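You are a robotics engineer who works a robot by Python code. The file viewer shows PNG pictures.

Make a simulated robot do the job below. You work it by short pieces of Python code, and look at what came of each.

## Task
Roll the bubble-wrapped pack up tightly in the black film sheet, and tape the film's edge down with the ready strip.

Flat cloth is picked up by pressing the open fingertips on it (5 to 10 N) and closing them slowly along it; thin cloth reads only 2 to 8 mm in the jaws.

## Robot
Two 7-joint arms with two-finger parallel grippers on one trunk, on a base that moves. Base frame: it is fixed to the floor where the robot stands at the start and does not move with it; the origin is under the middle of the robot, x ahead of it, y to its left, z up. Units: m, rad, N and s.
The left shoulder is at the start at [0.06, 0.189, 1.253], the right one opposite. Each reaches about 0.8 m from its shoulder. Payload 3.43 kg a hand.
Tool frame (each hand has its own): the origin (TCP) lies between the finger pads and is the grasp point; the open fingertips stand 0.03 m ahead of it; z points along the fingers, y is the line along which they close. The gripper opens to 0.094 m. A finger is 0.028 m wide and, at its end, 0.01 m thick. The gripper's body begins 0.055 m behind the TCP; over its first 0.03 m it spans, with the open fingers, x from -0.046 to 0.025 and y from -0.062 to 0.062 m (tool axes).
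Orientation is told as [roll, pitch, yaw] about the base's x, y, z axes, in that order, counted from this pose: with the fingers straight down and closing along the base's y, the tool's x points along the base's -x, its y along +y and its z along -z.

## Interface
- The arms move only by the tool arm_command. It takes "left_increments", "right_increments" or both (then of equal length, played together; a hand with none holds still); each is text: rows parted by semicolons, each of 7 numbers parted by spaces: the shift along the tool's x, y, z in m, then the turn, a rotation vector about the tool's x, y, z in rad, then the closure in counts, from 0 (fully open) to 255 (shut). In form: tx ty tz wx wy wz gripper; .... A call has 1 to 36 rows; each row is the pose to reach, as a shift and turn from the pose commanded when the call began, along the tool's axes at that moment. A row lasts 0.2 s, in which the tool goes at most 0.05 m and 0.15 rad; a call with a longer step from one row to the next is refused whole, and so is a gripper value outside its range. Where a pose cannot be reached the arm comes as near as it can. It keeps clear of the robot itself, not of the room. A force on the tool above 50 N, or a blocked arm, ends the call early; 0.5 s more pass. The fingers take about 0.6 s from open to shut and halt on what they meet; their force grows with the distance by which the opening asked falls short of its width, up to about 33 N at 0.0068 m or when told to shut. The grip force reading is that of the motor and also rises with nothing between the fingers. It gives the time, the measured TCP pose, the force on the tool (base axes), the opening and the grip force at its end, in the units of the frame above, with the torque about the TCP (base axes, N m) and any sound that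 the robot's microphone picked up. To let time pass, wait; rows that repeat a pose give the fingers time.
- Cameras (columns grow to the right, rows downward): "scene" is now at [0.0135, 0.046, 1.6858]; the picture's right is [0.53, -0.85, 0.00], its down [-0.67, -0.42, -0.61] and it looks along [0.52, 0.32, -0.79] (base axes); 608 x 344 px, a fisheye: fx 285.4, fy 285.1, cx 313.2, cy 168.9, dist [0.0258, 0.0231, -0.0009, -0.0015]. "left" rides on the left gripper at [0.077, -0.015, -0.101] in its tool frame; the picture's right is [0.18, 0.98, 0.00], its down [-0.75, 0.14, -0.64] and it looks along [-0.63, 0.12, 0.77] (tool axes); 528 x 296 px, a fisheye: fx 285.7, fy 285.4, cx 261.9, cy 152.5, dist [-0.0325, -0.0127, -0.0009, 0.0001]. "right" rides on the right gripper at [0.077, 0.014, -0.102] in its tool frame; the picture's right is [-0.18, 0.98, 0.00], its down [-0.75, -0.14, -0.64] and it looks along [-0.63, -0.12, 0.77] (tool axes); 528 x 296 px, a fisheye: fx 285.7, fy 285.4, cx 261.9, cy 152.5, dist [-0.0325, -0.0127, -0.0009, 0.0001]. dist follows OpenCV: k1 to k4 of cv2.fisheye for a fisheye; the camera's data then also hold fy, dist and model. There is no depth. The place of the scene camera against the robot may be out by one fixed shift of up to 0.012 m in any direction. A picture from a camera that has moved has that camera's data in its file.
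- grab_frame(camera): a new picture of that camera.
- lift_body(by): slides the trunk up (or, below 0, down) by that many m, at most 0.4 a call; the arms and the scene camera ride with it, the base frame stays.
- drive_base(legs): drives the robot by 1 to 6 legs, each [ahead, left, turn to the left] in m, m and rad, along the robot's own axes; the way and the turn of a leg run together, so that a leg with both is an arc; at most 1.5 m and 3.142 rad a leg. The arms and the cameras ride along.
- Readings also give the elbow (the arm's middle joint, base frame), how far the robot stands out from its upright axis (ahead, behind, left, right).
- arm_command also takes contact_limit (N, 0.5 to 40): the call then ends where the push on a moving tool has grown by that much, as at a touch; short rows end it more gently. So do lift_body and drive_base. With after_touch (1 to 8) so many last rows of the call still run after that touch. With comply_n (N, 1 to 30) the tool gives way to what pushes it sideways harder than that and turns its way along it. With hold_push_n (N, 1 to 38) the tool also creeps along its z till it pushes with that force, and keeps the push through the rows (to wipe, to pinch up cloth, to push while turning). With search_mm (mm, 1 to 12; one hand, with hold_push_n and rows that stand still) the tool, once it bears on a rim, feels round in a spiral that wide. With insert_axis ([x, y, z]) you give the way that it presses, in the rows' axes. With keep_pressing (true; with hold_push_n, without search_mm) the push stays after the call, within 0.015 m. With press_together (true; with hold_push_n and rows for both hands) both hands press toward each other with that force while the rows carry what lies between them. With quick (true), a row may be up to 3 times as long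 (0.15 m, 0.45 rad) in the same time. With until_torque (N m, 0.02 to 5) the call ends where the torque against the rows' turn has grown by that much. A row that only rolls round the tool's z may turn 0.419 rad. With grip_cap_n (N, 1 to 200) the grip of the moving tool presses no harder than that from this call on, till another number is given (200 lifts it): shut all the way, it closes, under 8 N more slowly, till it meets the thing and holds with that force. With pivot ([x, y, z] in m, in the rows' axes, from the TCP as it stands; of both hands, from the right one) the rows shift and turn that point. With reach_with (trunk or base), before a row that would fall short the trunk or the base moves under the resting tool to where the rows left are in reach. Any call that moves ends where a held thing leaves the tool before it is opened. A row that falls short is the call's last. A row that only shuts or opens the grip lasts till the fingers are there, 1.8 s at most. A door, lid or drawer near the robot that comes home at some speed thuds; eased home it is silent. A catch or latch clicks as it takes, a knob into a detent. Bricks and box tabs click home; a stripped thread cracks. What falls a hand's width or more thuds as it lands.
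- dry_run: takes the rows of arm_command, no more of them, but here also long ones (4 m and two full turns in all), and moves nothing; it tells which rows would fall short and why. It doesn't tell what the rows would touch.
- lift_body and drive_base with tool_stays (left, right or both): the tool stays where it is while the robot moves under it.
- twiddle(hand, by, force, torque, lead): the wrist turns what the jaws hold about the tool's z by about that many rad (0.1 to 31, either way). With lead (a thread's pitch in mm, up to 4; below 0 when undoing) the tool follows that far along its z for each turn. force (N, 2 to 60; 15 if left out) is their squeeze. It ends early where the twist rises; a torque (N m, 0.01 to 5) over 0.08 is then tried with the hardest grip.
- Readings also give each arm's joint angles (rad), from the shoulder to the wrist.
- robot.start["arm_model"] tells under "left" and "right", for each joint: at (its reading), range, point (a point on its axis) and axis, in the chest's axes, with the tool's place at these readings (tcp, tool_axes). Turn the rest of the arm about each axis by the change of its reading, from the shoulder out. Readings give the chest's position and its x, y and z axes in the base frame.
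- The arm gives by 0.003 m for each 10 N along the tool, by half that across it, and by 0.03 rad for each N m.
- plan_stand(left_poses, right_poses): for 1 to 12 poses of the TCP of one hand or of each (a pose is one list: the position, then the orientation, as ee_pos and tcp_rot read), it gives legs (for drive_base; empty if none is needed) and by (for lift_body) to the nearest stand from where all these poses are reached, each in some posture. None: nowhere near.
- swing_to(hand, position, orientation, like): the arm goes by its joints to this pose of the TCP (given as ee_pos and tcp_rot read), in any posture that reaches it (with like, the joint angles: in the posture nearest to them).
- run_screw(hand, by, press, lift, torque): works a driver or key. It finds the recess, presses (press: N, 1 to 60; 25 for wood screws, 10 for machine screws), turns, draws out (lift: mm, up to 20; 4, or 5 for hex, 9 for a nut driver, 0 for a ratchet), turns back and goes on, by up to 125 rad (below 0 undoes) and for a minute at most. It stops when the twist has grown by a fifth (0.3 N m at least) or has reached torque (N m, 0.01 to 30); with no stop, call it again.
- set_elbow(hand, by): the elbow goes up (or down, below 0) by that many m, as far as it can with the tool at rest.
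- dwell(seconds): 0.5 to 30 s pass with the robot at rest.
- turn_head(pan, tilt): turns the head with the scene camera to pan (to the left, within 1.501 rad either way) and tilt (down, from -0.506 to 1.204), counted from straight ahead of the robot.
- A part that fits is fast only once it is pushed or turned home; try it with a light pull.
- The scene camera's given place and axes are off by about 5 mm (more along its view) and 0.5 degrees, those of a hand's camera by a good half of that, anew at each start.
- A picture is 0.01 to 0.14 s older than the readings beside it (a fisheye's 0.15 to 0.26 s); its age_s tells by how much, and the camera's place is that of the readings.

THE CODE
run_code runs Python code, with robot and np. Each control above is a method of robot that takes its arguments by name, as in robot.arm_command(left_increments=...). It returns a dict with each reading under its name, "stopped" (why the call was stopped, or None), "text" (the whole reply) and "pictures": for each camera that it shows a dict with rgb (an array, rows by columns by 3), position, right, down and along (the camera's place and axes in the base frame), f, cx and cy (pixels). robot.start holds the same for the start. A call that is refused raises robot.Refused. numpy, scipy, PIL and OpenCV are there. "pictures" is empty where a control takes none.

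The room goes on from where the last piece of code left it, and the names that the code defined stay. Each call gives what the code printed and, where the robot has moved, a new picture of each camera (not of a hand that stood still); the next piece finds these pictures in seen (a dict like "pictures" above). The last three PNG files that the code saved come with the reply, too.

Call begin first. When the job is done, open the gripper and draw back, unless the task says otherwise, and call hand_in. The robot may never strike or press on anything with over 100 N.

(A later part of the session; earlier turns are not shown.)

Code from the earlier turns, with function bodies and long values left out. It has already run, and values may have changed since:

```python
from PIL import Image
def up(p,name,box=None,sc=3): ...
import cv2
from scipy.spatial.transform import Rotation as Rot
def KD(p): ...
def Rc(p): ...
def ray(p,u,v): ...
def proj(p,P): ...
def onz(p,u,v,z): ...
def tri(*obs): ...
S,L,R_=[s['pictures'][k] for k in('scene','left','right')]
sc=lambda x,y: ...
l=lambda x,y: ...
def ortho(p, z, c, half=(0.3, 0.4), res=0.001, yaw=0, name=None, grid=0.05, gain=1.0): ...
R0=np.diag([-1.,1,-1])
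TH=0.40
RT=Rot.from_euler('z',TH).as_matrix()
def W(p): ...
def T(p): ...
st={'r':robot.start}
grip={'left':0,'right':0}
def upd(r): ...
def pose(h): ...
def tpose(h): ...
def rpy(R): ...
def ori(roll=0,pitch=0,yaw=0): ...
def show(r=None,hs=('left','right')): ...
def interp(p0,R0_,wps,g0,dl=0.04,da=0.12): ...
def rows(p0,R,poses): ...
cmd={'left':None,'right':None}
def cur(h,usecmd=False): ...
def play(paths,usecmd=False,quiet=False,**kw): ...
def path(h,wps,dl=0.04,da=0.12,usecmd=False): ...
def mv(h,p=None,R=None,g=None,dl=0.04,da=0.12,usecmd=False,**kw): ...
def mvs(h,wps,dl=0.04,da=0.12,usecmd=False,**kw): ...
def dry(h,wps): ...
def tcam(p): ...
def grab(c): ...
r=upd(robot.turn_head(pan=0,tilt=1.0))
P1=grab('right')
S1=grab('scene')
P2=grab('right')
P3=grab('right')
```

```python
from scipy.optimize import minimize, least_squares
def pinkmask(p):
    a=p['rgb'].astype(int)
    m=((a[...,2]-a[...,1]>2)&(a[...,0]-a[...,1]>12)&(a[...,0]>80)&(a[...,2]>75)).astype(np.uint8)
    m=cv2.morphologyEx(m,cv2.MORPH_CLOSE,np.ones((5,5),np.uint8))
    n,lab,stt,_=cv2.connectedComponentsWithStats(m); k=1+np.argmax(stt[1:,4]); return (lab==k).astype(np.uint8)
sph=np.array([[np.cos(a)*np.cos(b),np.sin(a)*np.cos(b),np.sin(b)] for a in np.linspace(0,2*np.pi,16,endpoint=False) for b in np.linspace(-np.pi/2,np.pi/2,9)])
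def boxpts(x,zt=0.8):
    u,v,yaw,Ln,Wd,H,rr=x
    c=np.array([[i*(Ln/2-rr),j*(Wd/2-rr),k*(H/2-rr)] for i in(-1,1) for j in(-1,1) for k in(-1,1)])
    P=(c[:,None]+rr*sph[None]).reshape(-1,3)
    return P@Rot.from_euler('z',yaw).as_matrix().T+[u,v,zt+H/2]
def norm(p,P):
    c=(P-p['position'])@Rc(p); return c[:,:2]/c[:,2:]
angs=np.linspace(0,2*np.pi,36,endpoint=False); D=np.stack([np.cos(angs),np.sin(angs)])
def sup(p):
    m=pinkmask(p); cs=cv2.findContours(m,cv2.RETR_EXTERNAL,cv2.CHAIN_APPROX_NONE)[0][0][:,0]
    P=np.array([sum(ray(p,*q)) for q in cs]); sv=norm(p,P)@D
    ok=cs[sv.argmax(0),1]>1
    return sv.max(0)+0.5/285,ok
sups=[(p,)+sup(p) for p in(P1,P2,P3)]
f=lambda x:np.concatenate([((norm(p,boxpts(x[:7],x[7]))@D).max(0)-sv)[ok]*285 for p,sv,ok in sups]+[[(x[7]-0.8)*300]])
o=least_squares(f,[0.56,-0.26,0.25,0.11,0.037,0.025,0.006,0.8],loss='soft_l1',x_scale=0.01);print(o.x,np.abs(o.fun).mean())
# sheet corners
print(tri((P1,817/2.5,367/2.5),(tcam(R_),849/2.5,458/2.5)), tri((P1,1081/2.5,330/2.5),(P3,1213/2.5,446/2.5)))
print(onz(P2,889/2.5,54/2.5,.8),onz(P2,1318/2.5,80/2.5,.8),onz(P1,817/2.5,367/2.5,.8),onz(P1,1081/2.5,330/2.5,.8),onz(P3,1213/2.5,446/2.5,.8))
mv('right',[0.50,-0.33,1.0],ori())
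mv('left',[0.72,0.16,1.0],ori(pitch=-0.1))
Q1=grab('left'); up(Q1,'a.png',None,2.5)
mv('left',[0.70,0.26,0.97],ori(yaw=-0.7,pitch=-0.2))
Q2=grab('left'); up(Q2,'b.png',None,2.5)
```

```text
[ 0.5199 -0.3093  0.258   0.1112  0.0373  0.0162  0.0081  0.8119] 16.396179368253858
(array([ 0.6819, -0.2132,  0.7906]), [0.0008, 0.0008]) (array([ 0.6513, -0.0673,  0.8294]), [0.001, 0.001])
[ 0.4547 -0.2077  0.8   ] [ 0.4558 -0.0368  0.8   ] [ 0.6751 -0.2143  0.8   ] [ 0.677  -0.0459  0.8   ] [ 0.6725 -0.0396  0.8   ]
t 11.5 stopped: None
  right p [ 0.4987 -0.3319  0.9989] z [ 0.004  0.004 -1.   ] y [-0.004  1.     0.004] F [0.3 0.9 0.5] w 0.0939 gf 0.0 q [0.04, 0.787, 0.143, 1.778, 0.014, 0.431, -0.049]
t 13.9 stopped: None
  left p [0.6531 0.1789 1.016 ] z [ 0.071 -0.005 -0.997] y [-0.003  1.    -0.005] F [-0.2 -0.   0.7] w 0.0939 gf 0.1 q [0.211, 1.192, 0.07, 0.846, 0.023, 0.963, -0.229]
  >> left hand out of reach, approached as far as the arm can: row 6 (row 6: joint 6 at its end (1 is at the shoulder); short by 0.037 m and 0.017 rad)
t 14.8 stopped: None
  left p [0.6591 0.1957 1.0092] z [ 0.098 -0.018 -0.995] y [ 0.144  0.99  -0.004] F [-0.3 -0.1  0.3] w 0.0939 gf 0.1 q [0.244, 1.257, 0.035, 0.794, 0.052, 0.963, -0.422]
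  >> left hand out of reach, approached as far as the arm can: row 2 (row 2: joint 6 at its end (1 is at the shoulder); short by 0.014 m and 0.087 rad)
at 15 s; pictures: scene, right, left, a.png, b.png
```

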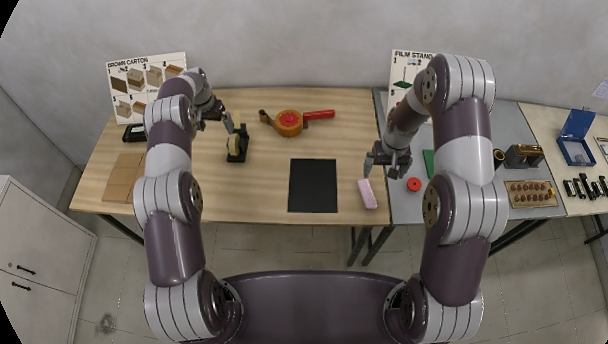

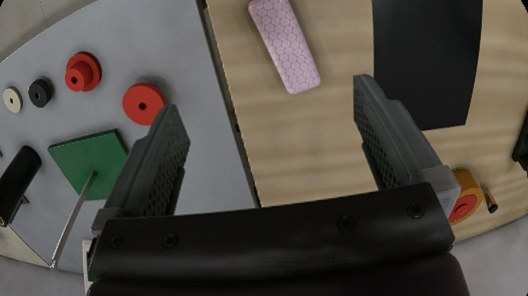

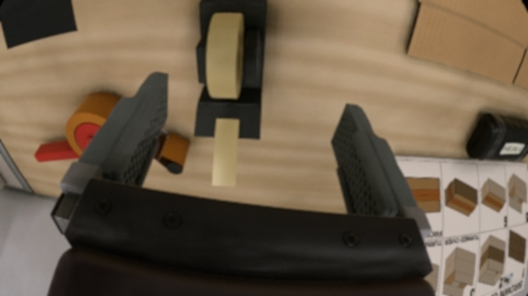

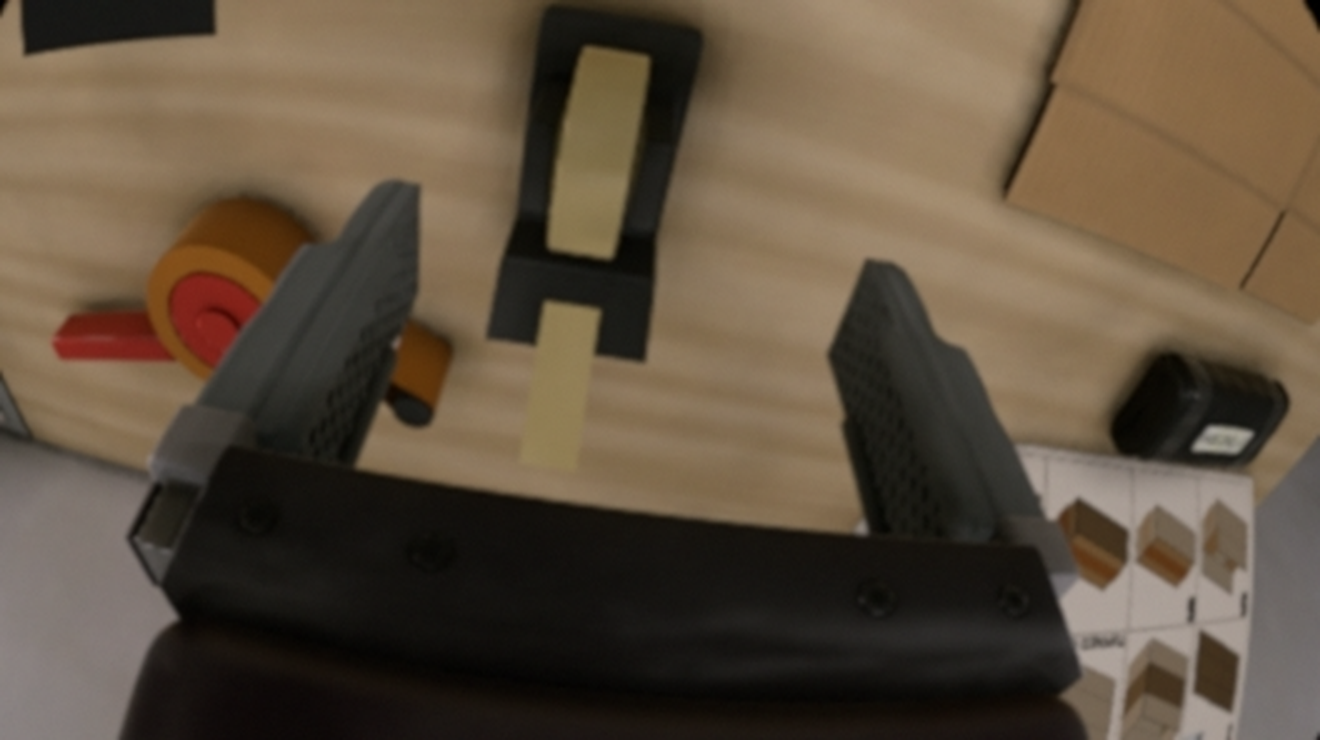

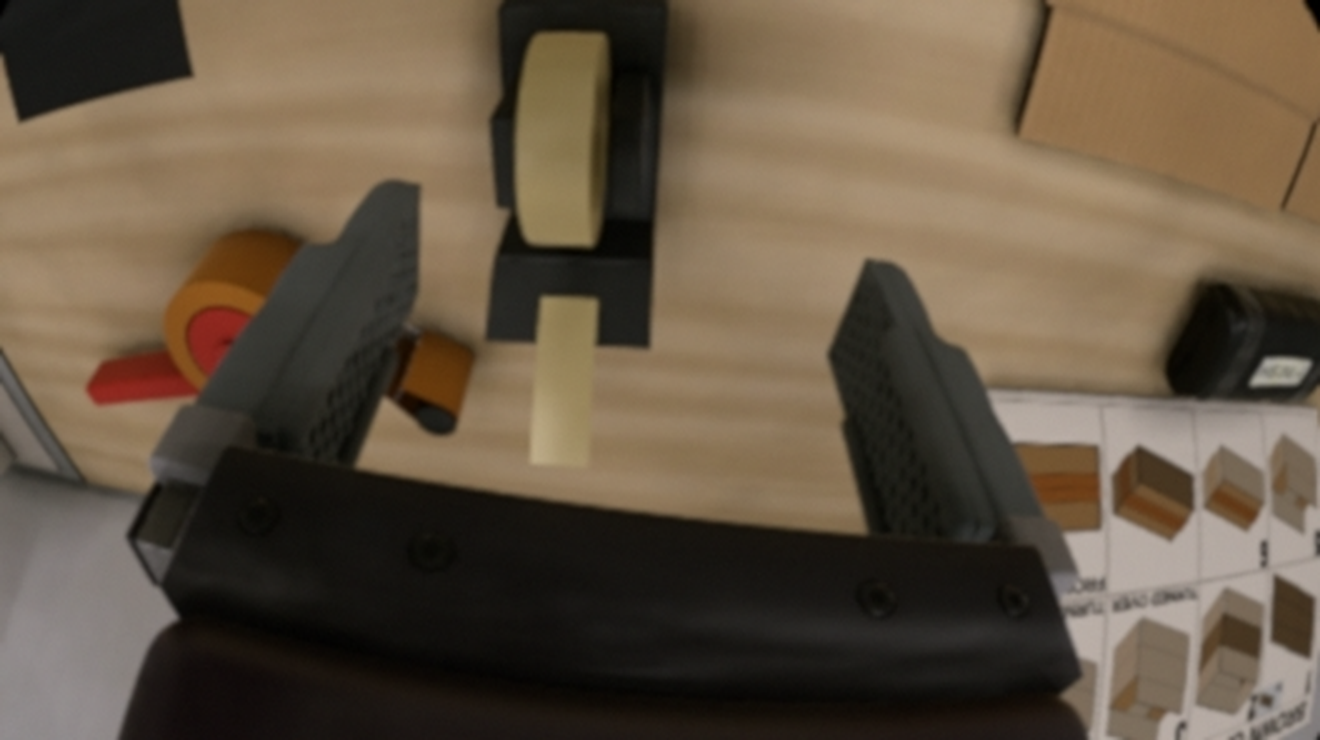

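```python
def pinkmask(p):
    a=cv2.GaussianBlur(p['rgb'],(3,3),0.7).astype(int)
    m=((a[...,2]-a[...,1]>-6)&(a[...,0]-a[...,1]>10)&(a[...,0]>70)&(a[...,2]>60)).astype(np.uint8)
    m[:,:140]=0
    m=cv2.morphologyEx(m,cv2.MORPH_OPEN,np.ones((3,3),np.uint8))
    m=cv2.morphologyEx(m,cv2.MORPH_CLOSE,np.ones((5,5),np.uint8))
    n,lab,stt,_=cv2.connectedComponentsWithStats(m); k=1+np.argmax(stt[1:,4]); return (lab==k).astype(np.uint8)
P4=tcam(seen['right'])
ims=[]
for p in(P1,P2,P3,P4):
    a=p['rgb'].copy(); cs=cv2.findContours(pinkmask(p),cv2.RETR_EXTERNAL,cv2.CHAIN_APPROX_NONE)[0]; cv2.drawContours(a,cs,-1,(0,255,0),1); ims.append(a[:200,130:350])
up(np.hstack(ims),'a.png',None,1.6)
sups=[(p,)+sup(p) for p in(P1,P2,P3,P4)]
o=least_squares(f,[0.57,-0.27,0.25,0.11,0.037,0.025,0.006,0.8],loss='soft_l1',x_scale=0.01);print(o.x,np.abs(o.fun).mean())
Rr=tcam(R_);Lr=tcam(L)
print('strip root R',tri((Q1,544/2.5,299/2.5),(Q2,539/2.5,295/2.5),(Rr,1216/2.5,403/2.5),(Lr,709/2.5,422/2.5)))
print('strip root L',tri((Q1,601/2.5,309/2.5),(Q2,599/2.5,298/2.5),(Rr,1235/2.5,396/2.5),(Lr,752/2.5,416/2.5)))
print('strip tip R',tri((Q1,521/2.5,462/2.5),(Q2,530/2.5,463/2.5),(Rr,1239/2.5,469/2.5)))
print('strip tip L',tri((Q1,575/2.5,470/2.5),(Q2,588/2.5,465/2.5),(Rr,1257/2.5,460/2.5)))
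print('ledge R',tri((Q1,487/2.5,337/2.5),(Q2,486/2.5,339/2.5),(Rr,1207/2.5,432/2.5),(Lr,674/2.5,462/2.5)))
print('ledge L',tri((Q1,645/2.5,361/2.5),(Q2,650/2.5,348/2.5),(Rr,1256/2.5,402/2.5),(Lr,795/2.5,443/2.5)))
```

```text
[ 0.5205 -0.3099  0.2592  0.1115  0.0393  0.0224  0.0078  0.8043] 13.635646830201587
strip root R (array([0.7548, 0.1492, 0.8737]), [0.0009, 0.001, 0.0003, 0.0018])
strip root L (array([0.7535, 0.1732, 0.8771]), [0.0007, 0.0003, 0.0026, 0.0024])
strip tip R (array([0.7985, 0.1492, 0.9276]), [0.0009, 0.0007, 0.0003])
strip tip L (array([0.7961, 0.172 , 0.93  ]), [0.0004, 0.0014, 0.0014])
ledge R (array([0.7665, 0.1278, 0.8893]), [0.0012, 0.0002, 0.0007, 0.0019])
ledge L (array([0.767 , 0.1948, 0.8895]), [0.001, 0.0006, 0.0009, 0.0023])
at 15 s; pictures: a.png
```

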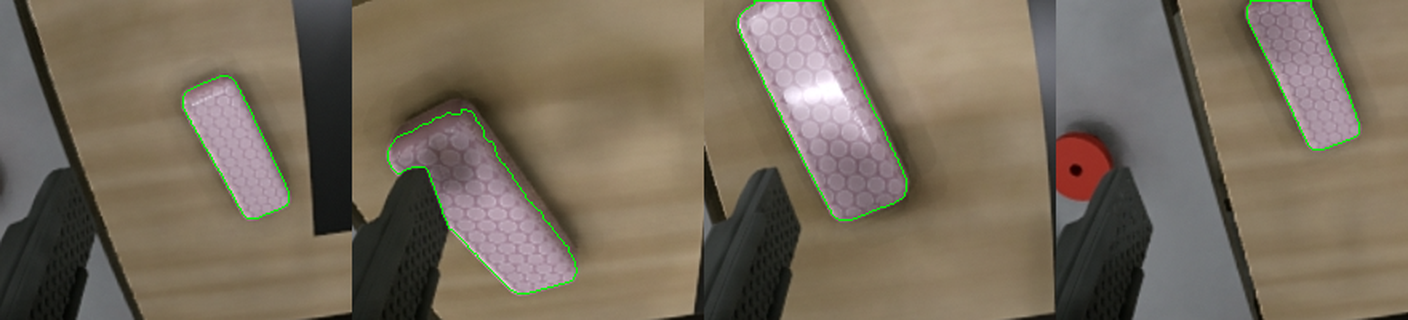

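```python
ims=[np.array(ortho(p,0.82,(0.55,-0.27),(0.15,0.1),res=0.0007)) for p in(Rr,P1,P2,P3,P4)]
Image.fromarray(np.hstack(ims)).save('a.png')
sups=[(p,)+sup(p) for p in(P3,P4)]+[(P2,)+sup(P2)]
o=least_squares(f,[0.52,-0.31,0.25,0.11,0.037,0.025,0.006,0.8],loss='soft_l1',x_scale=0.01);print(o.x,np.abs(o.fun).mean())
sups=[(p,)+sup(p) for p in(P1,)]
o=least_squares(f,[0.57,-0.27,0.25,0.11,0.037,0.025,0.006,0.8],loss='soft_l1',x_scale=0.01);print(o.x,np.abs(o.fun).mean())
```

```text
[ 0.5187 -0.3097  0.2449  0.1146  0.0423  0.0218  0.0109  0.8064] 0.9392477144264094
[ 0.5776 -0.2669  0.2685  0.1164  0.041   0.0235  0.0104  0.8   ] 0.16016494744701024
at 15 s; pictures: a.png
```

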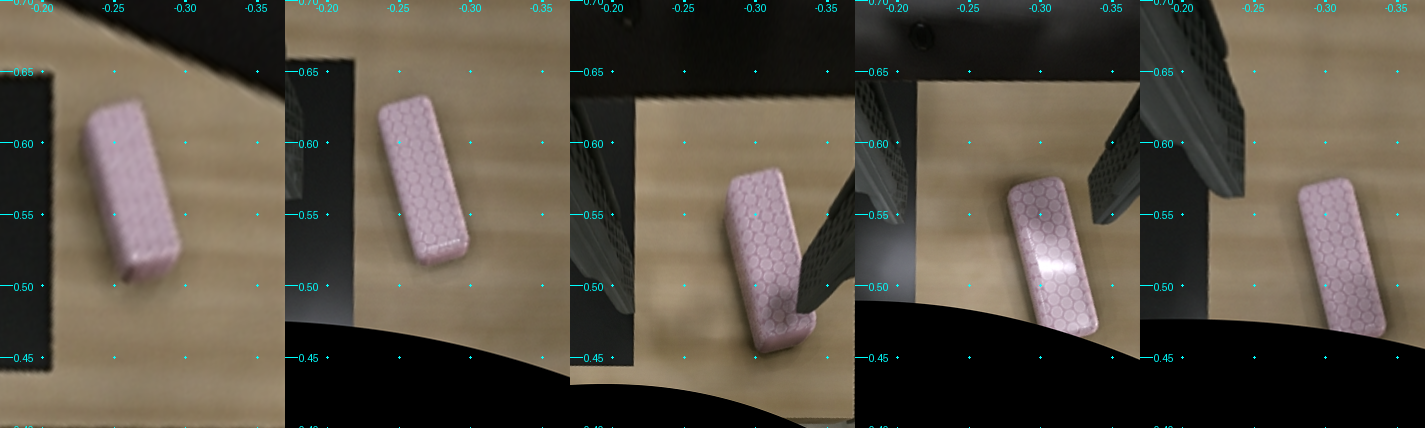

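```python
mv('left',[0.55,0.18,1.0],ori())
mv('left',[0.52,0.06,0.87],ori(),g=255)
r=mv('left',[0.52,0.06,0.815],ori(),dl=0.004,contact_limit=3); print(r['text'])
r=upd(robot.dwell(seconds=0.5)); show(r)
GL=grab('left'); up(GL,'a.png',None,2.5)
```

```text
t 15.9 stopped: None
  left p [0.5503 0.1796 0.999 ] z [ 0.003 -0.002 -1.   ] y [ 0.001  1.    -0.002] F [ 0.5  0.2 -0.1] w 0.0939 gf 0.1 q [0.253, 0.85, 0.293, 1.328, 0.005, 0.665, -0.265]
t 18.0 stopped: None
  left p [0.5206 0.0594 0.8686] z [-0.003 -0.001 -1.   ] y [ 0.001  1.    -0.001] F [0.4 0.7 1. ] w 0.0001 gf 25.5 q [-0.003, 1.058, 0.424, 1.29, 0.0, 0.374, -0.005]
t 21.0 stopped: stopped in row 12 (left hand): the force on the tool changed by as much as was asked; the commanded pose now lies on the row's line, as far along as the tool got
  left p [0.5202 0.0605 0.8298] z [-0.003 -0.001 -1.   ] y [ 0.001  1.    -0.001] F [0.8 0.3 0.6] w 0.0001 gf 25.9 q [-0.002, 1.18, 0.417, 1.196, 0.0, 0.353, -0.005]
time_s: 21.0
left_ee_pos: [0.4556, 0.2583, 0.8298]
left_tcp_rot: [-0.001, 0.003, 0.399]
left_wrist_force: [0.6, 0.6, 0.6]
left_moment: [0.01, 0.01, 0.02]
left_gripper_width: 0.0001
left_finger_force: 25.9
left_joint angles: [-0.002, 1.18, 0.417, 1.196, 0.0, 0.353, -0.005]
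left_elbow: [0.341, 0.2085, 1.2783]
right_ee_pos: [0.5902, -0.1113, 0.999]
right_tcp_rot: [0.003, 0.002, 0.405]
right_wrist_force: [-0.2, 0.5, 0.0]
right_moment: [-0.01, 0.01, 0.03]
right_gripper_width: 0.0939
right_finger_force: 0.1
right_joint angles: [0.04, 0.784, 0.145, 1.775, 0.01, 0.435, -0.045]
right_elbow: [0.4529, -0.1638, 1.4352]
left joints allow a turn about the tool's z of: [2.967, -2.967]
trunk travel left (down, up): [-0.829, 0.161]
robot x, y, heading: [0.0801, -0.1069, 0.41]
stands out: [0.538, 0.249, 0.265, 0.267]
chest position: [0.0821, -0.1087, 1.2568]
chest axes: [[0.9183, 0.3958, -0.0025], [-0.3958, 0.9183, 0.0001], [0.0023, 0.0009, 1.0]]
head pan, tilt: [-0.002, 1.0]
stopped in row 12 (left hand): the force on the tool changed by as much as was asked; the commanded pose now lies on the row's line, as far along as the tool got
t 21.5 stopped: None
  left p [0.52   0.0605 0.8298] z [-0.003 -0.001 -1.   ] y [ 0.001  1.    -0.001] F [ 0.4 -0.1  0.7] w 0.0001 gf 26.1 q [-0.002, 1.18, 0.417, 1.196, 0.0, 0.353, -0.005]
  right p [ 0.5003 -0.3323  0.999 ] z [-0.002  0.003 -1.   ] y [-0.005  1.     0.003] F [ 0.1 -0.3  0.1] w 0.0939 gf 0.0 q [0.04, 0.784, 0.145, 1.775, 0.01, 0.435, -0.045]
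  >> left_mean force: [-0.23, 0.44, -0.09]
  >> right_mean force: [-0.17, 0.08, 0.09]
at 22 s; pictures: scene, left, a.png
```

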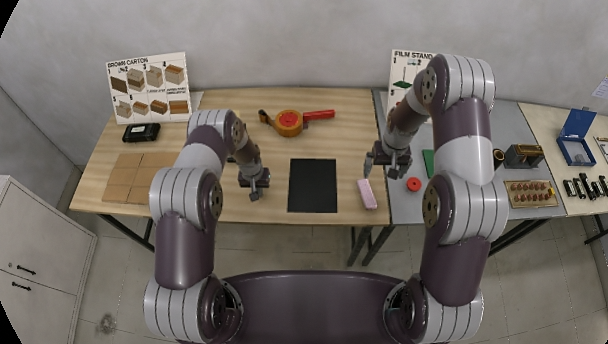

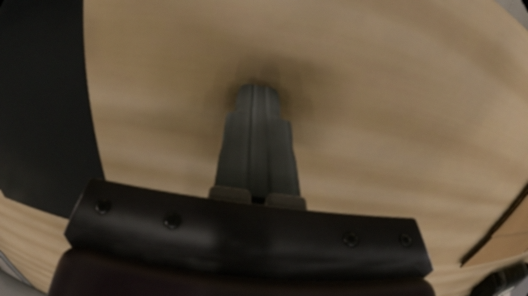

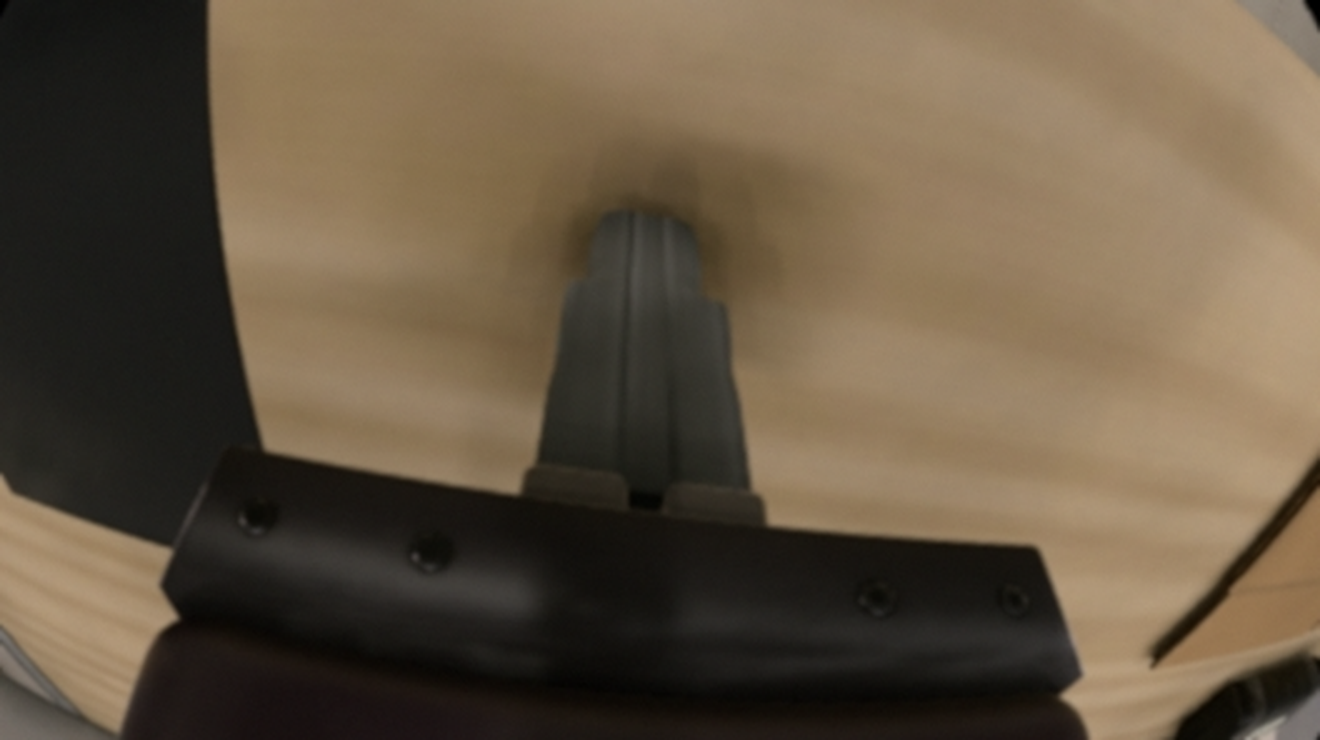

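```python
mv('left',[0.52,0.06,0.87],ori())
mv('left',[0.50,-0.125,0.845],ori())
r=mv('left',[0.50,-0.125,0.82],ori(),dl=0.002,contact_limit=3)
p,R=tpose('left')
r=mv('left',[p[0]-0.03,p[1],p[2]],ori(),dl=0.004,hold_push_n=4)
S2=grab('scene')
ortho(S2,0.8,(0.53,-0.13),(0.18,0.25),res=0.0005,name='a.png');
GL=grab('left'); up(GL,'b.png',None,2.5)
```

```text
t 22.4 stopped: None
  left p [0.5187 0.0599 0.8716] z [ 0.004  0.001 -1.   ] y [-0.001  1.     0.001] F [-0.5 -0.5  1. ] w 0.0001 gf 26.0 q [-0.002, 1.037, 0.438, 1.306, 0.0, 0.354, -0.005]
t 24.2 stopped: None
  left p [ 0.5033 -0.1257  0.842 ] z [-0.     0.004 -1.   ] y [-0.002  1.     0.004] F [ 0.5 -0.5 -0.3] w 0.0001 gf 26.3 q [-0.424, 1.187, 0.386, 1.145, -0.007, 0.422, 0.428]
t 26.4 stopped: stopped in row 8 (left hand): the force on the tool changed by as much as was asked; the commanded pose now lies on the row's line, as far along as the tool got
  left p [ 0.4991 -0.124   0.8306] z [-0.     0.002 -1.   ] y [-0.002  1.     0.002] F [-0.4 -0.3  0.3] w 0.0001 gf 25.9 q [-0.426, 1.218, 0.387, 1.124, -0.007, 0.41, 0.428]
t 28.4 stopped: None
  left p [ 0.4707 -0.125   0.8301] z [ 0.003  0.002 -1.   ] y [-0.002  1.     0.002] F [-0.1  0.1  5.4] w 0.0001 gf 26.3 q [-0.456, 1.147, 0.454, 1.222, -0.009, 0.316, 0.459]
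at 28 s; pictures: scene, left, a.png, b.png
```

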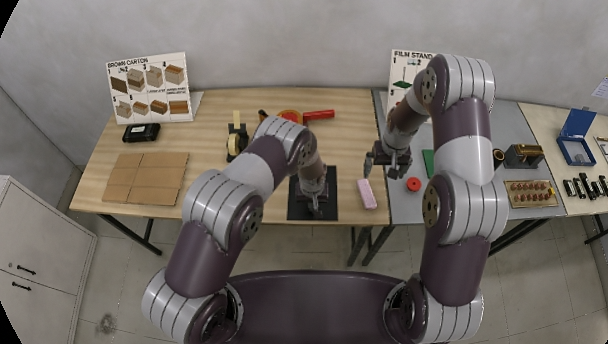

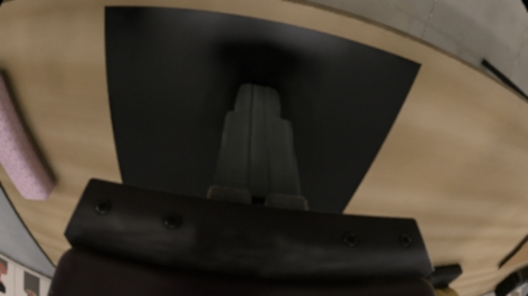

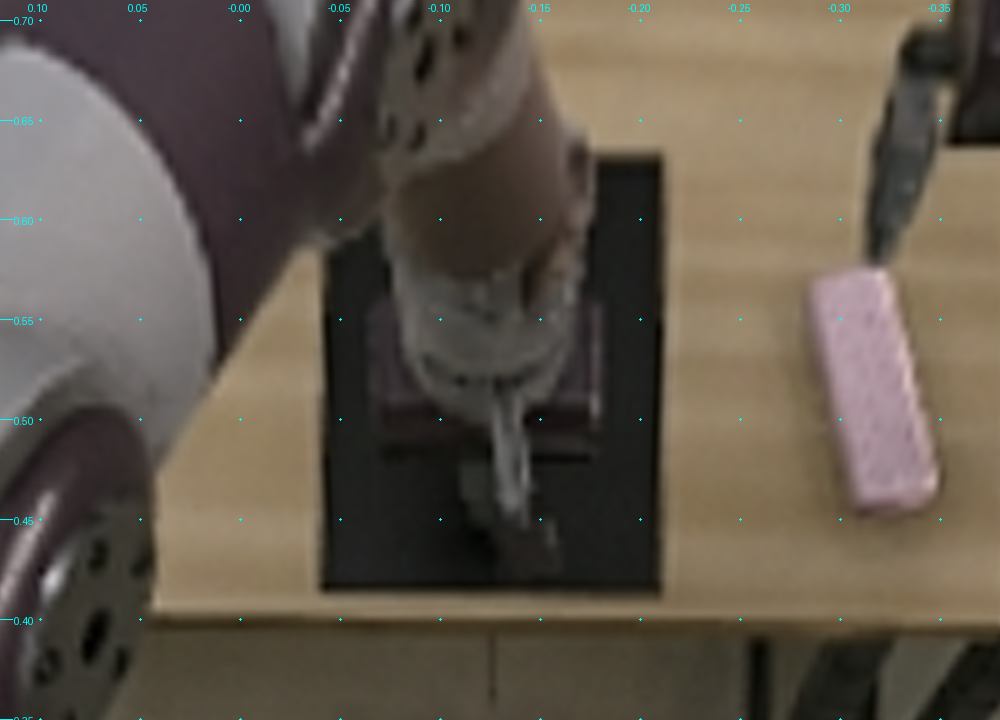

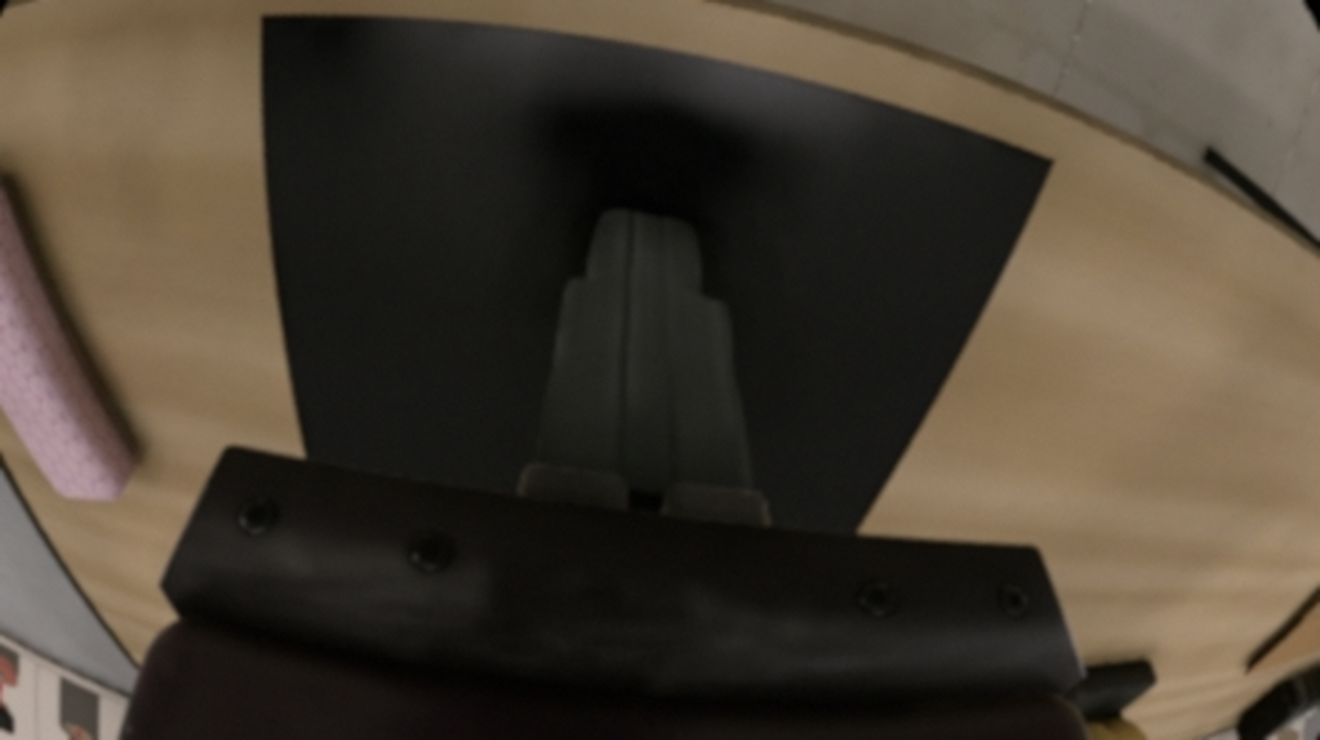

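```python
p,R=tpose('left')
r=mv('left',[p[0]-0.044,p[1],p[2]],ori(),dl=0.004,hold_push_n=4)
mv('right',[0.40,-0.33,0.92],ori(yaw=1.2))
GR=grab('right'); up(GR,'a.png',None,2.5)
GL=grab('left'); up(GL,'b.png',None,2.5)
```

```text
t 31.2 stopped: None
  left p [ 0.4265 -0.1245  0.8302] z [-0.002 -0.002 -1.   ] y [ 0.003  1.    -0.002] F [0.8 0.8 3.4] w 0.0001 gf 25.9 q [-0.503, 1.056, 0.541, 1.356, 0.01, 0.187, 0.483]
t 34.2 stopped: None
  right p [ 0.4004 -0.3284  0.9188] z [-0.004  0.001 -1.   ] y [-0.931  0.364  0.004] F [-0.7 -0.  -0.4] w 0.0939 gf 0.1 q [0.035, 0.803, 0.379, 1.965, -0.063, -0.002, -1.162]
at 34 s; pictures: scene, right, left, a.png, b.png
```

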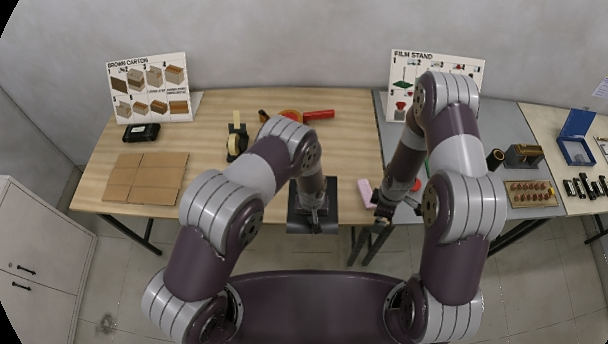

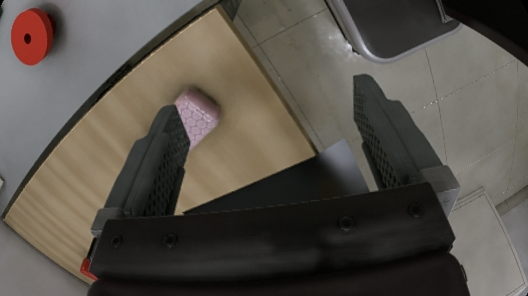

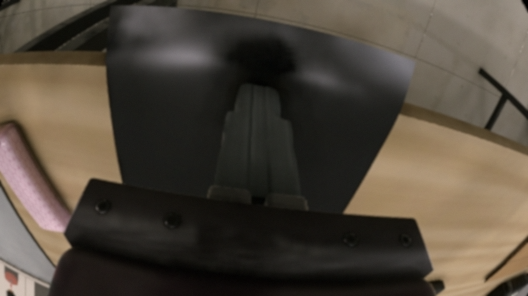

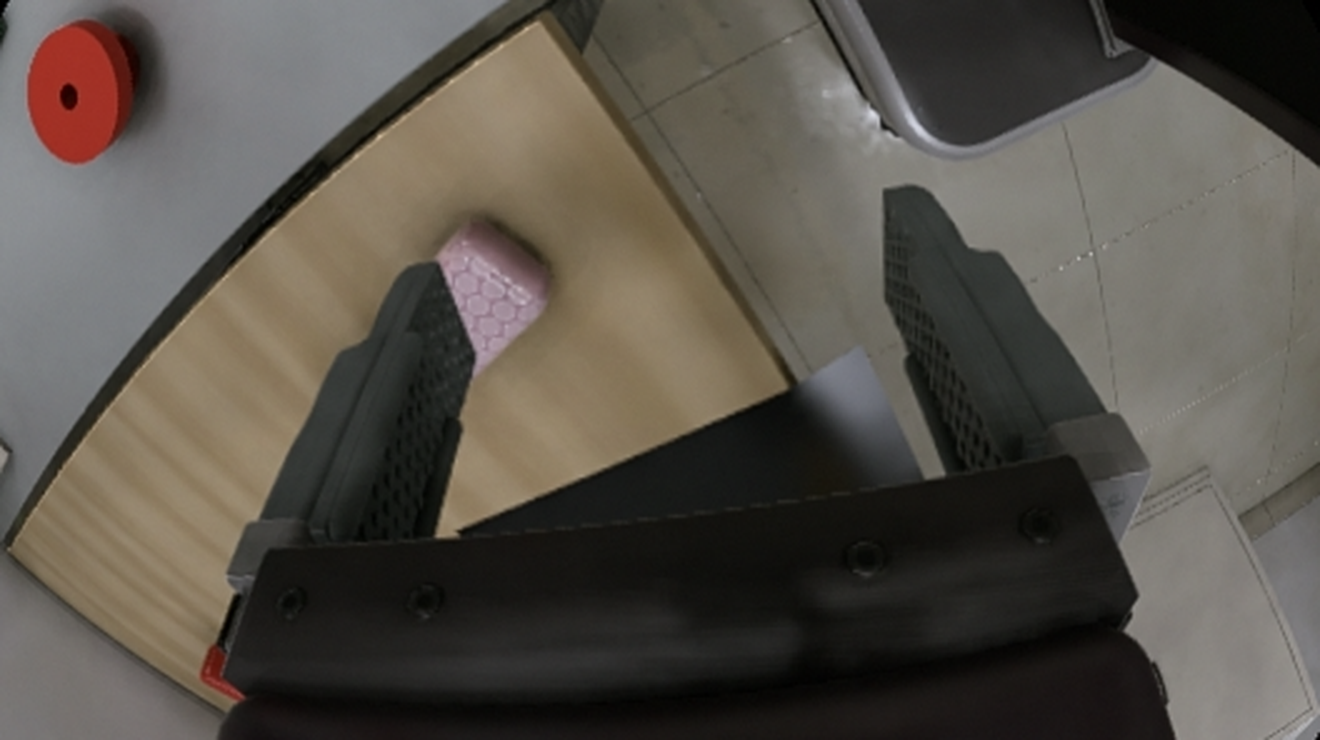

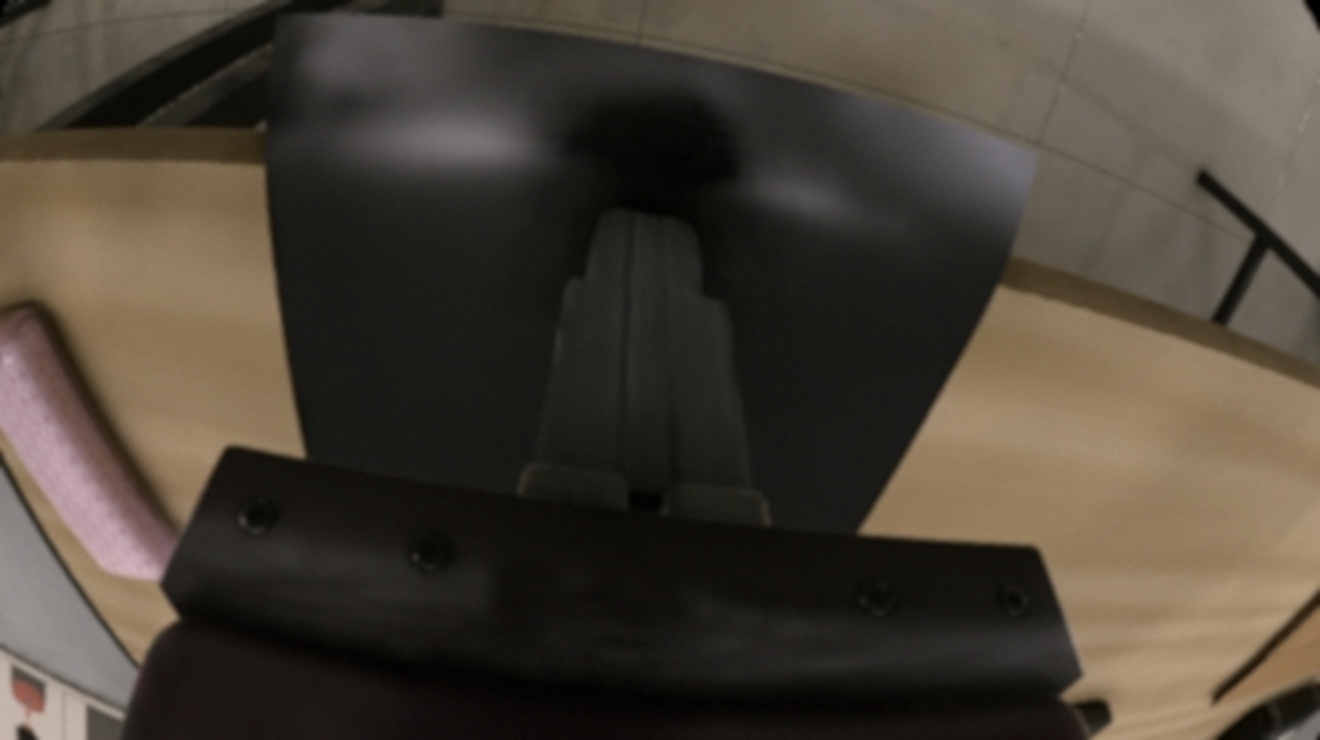

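```python
print('corner R',tri((GR,863/2.5,346/2.5),(GL,275/2.5,14/2.5)))
print('edge cross',tri((GR,792/2.5,389/2.5),(GL,265/2.5,166/2.5)))
print(onz(GL,1003/2.5,283/2.5,.8),onz(GL,10/2.5,161/2.5,.8),onz(GR,545/2.5,15/2.5,.8),onz(GR,457/2.5,531/2.5,.8))
AM=robot.start['arm_model']
def fk(h,q):
    m=AM[h]; Rm=np.eye(3); t=np.zeros(3); pts=[]
    for i in range(7):
        a=np.array(m['axis'][i]);a=a/np.linalg.norm(a); c=np.array(m['point'][i])
        pts.append(Rm@c+t)
        Ri=Rot.from_rotvec(a*(q[i]-m['at'][i])).as_matrix()
        t=t+Rm@(c-Ri@c); Rm=Rm@Ri
    return Rm@np.array(m['tcp'])+t, Rm@np.array(m['tool_axes']).T, np.array(pts)
def chest():
    r=st['r']; return T(r['chest position']), RT.T@np.array(r['chest axes']).T
def fkT(h,q,ch=None):
    c,C=ch or chest(); p,R,pts=fk(h,q); return c+C@p,C@R,pts@C.T+c
for h in('left','right'):
    print(fkT(h,st['r'][h+'_joint angles'])[:2],tpose(h))
def ik(h,p,R,q0=None,ch=None,w=0.002):
    rg=np.array(AM[h]['range']); q0=np.array(st['r'][h+'_joint angles'] if q0 is None else q0,float)
    q0=np.clip(q0,rg[:,0]+0.021,rg[:,1]-0.021); ch=ch or chest()
    def f(q):
        a,B,_=fkT(h,q,ch); return np.r_[a-p,0.2*Rot.from_matrix(R.T@B).as_rotvec(),w*(q-q0)]
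    o=least_squares(f,q0,bounds=(rg[:,0]+0.02,rg[:,1]-0.02)); return o.x,np.linalg.norm(o.fun[:6])
print(chest())
```

```text
corner R (array([ 0.3774, -0.2101,  0.7981]), [0.0006, 0.0006])
edge cross (array([ 0.4105, -0.2104,  0.8038]), [0.0011, 0.0011])
[ 0.4109 -0.0432  0.8   ] [ 0.4104 -0.3071  0.8   ] [ 0.4092 -0.3825  0.8   ] [ 0.5987 -0.2091  0.8   ]
(array([ 0.4253, -0.1247,  0.8326]), array([[-1.    ,  0.0043,  0.0011],
       [ 0.0043,  1.    , -0.0014],
       [-0.0011, -0.0014, -1.    ]])) (array([ 0.4265, -0.1245,  0.8302]), array([[-1.   ,  0.003, -0.002],
       [ 0.003,  1.   , -0.002],
       [ 0.002, -0.002, -1.   ]]))
(array([ 0.3991, -0.3288,  0.9196]), array([[-0.3651, -0.931 , -0.0038],
       [-0.931 ,  0.3651,  0.0019],
       [-0.0004,  0.0043, -1.    ]])) (array([ 0.4004, -0.3284,  0.9188]), array([[-0.3642, -0.9313, -0.0037],
       [-0.9313,  0.3642,  0.0015],
       [ 0.    ,  0.004 , -1.    ]]))
(array([ 0.0327, -0.1313,  1.257 ]), array([[ 1.    , -0.007 ,  0.0018],
       [ 0.007 ,  1.    , -0.0006],
       [-0.0018,  0.0007,  1.    ]]))
at 34 s; pictures: none, as the robot has not moved
```

```python
mv('left',[0.4265,-0.125,0.845],ori())
mv('left',[0.47,-0.125,0.838],ori())
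r=mv('left',[0.47,-0.125,0.82],ori(),dl=0.002,contact_limit=3)
p,R=tpose('left')
r=mv('left',[p[0]-0.017,p[1],p[2]],ori(),dl=0.003,hold_push_n=4)
mv('left',[p[0]-0.017,p[1],0.86],ori(),dl=0.01)
mv('left',[0.42,0.02,0.93],ori(yaw=-1.2))
GL=grab('left');GR=grab('right'); up(GR,'a.png',None,2.5); up(GL,'b.png',None,2.5)
def rollR(h,phi,lam):
    """phi (deg): lean of the hand about the roll axis (+ = wrist away from robot); lam: outward lean"""
    sg=1 if h=='left' else -1
    return Rot.from_euler('y',np.radians(phi)).as_matrix()@Rot.from_euler('x',-sg*np.radians(lam)).as_matrix()@ori(yaw=-sg*np.pi/2)
print(rollR('left',0,25),rollR('right',-90,25))
def track(h,poses,ch,q0):
    out=[];q=q0
    for p,R in poses:
        q,e=ik(h,p,R,q,ch); out.append(np.r_[q,e])
    return np.array(out)
for lam in(25,):
  for cu in(0.03,-0.05,-0.12):
    for cz in(1.25,1.15,1.05):
        ch=(np.array([cu,-0.126,cz]),np.eye(3)); h='right'
        def ps(phis): return [(np.array([0.405,-0.145,0.815])-0.02*rollR(h,f,lam)[:,2],rollR(h,f,lam)) for f in phis]
        a=track(h,ps([0,15,30,45]),ch,[0,0.8,0.4,1.7,0,0.3,-1.5]); b=track(h,ps([0,-15,-30,-45,-60,-75,-90]),ch,a[0,:7])
        print(lam,cu,cz); print(np.vstack([a[-1],a[0],b[3],b[-1]]).round(2), max(a[:,7].max(),b[:,7].max()).round(4))
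```

```text
t 34.8 stopped: None
  left p [ 0.4237 -0.125   0.8447] z [-0.002 -0.002 -1.   ] y [ 0.003  1.    -0.002] F [ 0.2 -0.6  0.1] w 0.0001 gf 25.7 q [-0.504, 1.007, 0.545, 1.393, 0.014, 0.195, 0.482]
t 35.8 stopped: None
  left p [ 0.4719 -0.1227  0.8385] z [-0.002  0.001 -1.   ] y [-0.004  1.     0.001] F [ 0.   0.  -0.7] w 0.0001 gf 25.9 q [-0.45, 1.126, 0.456, 1.232, 0.003, 0.328, 0.445]
t 37.5 stopped: stopped in row 6 (left hand): the force on the tool changed by as much as was asked; the commanded pose now lies on the row's line, as far along as the tool got
  left p [ 0.4719 -0.1246  0.8308] z [-0.002  0.001 -1.   ] y [-0.004  1.     0.001] F [-0.5 -0.3  0.2] w 0.0001 gf 25.9 q [-0.454, 1.148, 0.452, 1.215, 0.002, 0.325, 0.45]
t 39.2 stopped: None
  left p [ 0.4547 -0.1245  0.8311] z [ 0.003 -0.001 -1.   ] y [ 0.006  1.    -0.001] F [ 1.2 -0.1  4.1] w 0.0001 gf 25.5 q [-0.471, 1.11, 0.49, 1.267, -0.002, 0.269, 0.461]
t 40.2 stopped: None
  left p [ 0.453  -0.1247  0.8574] z [ 0.001  0.    -1.   ] y [-0.006  1.     0.   ] F [ 0.1 -0.2 -0.8] w 0.0001 gf 25.9 q [-0.473, 1.019, 0.497, 1.335, -0.002, 0.288, 0.471]
t 43.0 stopped: None
  left p [0.4223 0.0206 0.9301] z [-0.003 -0.001 -1.   ] y [ 0.934  0.358 -0.003] F [ 0.  -0.4 -0.5] w 0.0001 gf 26.5 q [-0.12, 0.648, 0.614, 1.723, 0.005, 0.157, -1.096]
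[[-0.      1.      0.    ]
 [ 0.9063  0.     -0.4226]
 [-0.4226 -0.     -0.9063]] [[ 0.4226 -0.      0.9063]
 [-0.9063  0.      0.4226]
 [-0.     -1.     -0.    ]]
25 0.03 1.25
[[-0.18  1.63 -0.21  1.44  0.67  0.94 -1.77  0.03]
 [-0.23  0.66  1.4   0.81  1.23  0.45 -2.51  0.  ]
 [-0.36  0.58  1.64  0.58  1.63  0.21 -2.98  0.11]
 [-0.59  1.58  1.44  0.28  0.16 -1.73 -1.55  0.  ]] 0.1554
25 0.03 1.15
[[-0.18  1.33 -0.21  1.72  0.67  0.94 -1.76  0.04]
 [-0.24  0.32  1.26  1.25  1.14  0.47 -2.41  0.  ]
 [-0.38 -0.04  1.64  1.14  1.65  0.18 -2.98  0.1 ]
 [-0.59  1.    1.59  0.86  0.16 -1.88 -1.52  0.  ]] 0.142
25 0.03 1.05
[[-0.19  1.03 -0.22  1.94  0.67  0.94 -1.71  0.05]
 [-0.24  0.2   0.85  1.68  0.99  0.51 -2.24  0.  ]
 [-0.37 -0.29  1.49  1.45  1.65  0.2  -2.98  0.08]
 [-0.59  0.46  1.64  1.37  0.16 -1.9  -1.52  0.  ]] 0.1215
25 -0.05 1.25
[[-0.16  1.65 -0.22  1.25  0.64  0.94 -1.68  0.07]
 [-0.19  1.01  0.81  0.97  1.06  0.5  -2.36  0.  ]
 [-0.26  0.87  1.64  0.11  1.56  0.29 -2.98  0.08]
 [-0.37  1.62  1.38  0.05 -0.06 -1.48 -1.57  0.  ]] 0.1197
25 -0.05 1.15
[[-0.16  1.37 -0.22  1.52  0.64  0.94 -1.67  0.07]
 [-0.19  0.72  0.73  1.29  0.98  0.52 -2.27  0.  ]
 [-0.28  0.21  1.64  0.78  1.58  0.24 -2.98  0.07]
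 [-0.37  0.97  1.64  0.57 -0.06 -1.61 -1.57  0.  ]] 0.1627
25 -0.05 1.05
[[-0.17  1.09 -0.22  1.73  0.64  0.94 -1.63  0.08]
 [-0.19  0.56  0.48  1.58  0.82  0.6  -2.09  0.  ]
 [-0.29 -0.27  1.64  1.15  1.6   0.22 -2.98  0.05]
 [-0.37  0.44  1.64  1.13 -0.06 -1.63 -1.58  0.  ]] 0.1391
25 -0.12 1.25
[[-0.15  1.69 -0.22  1.07  0.62  0.94 -1.6   0.1 ]
 [-0.16  1.34  0.32  0.97  0.82  0.6  -2.12  0.  ]
 [-0.23  0.91  1.57  0.05  1.56  0.27 -2.98  0.05]
 [-0.28  1.7   1.14  0.05 -0.16 -1.32 -1.53  0.  ]] 0.1455
25 -0.12 1.15
[[-0.15  1.42 -0.22  1.33  0.62  0.94 -1.6   0.1 ]
 [-0.16  1.03  0.34  1.21  0.77  0.64 -2.06  0.  ]
 [-0.22  0.45  1.64  0.41  1.55  0.28 -2.98  0.04]
 [-0.28  1.06  1.64  0.2  -0.16 -1.33 -1.53  0.  ]] 0.1334
25 -0.12 1.05
[[-0.15  1.16 -0.22  1.53  0.63  0.94 -1.56  0.11]
 [-0.16  0.82  0.25  1.37  0.66  0.74 -1.92  0.  ]
 [-0.23 -0.01  1.64  0.8   1.56  0.27 -2.98  0.03]
 [-0.28  0.5   1.64  0.83 -0.16 -1.39 -1.54  0.  ]] 0.1213
at 43 s; pictures: scene, left, a.png, b.png
```

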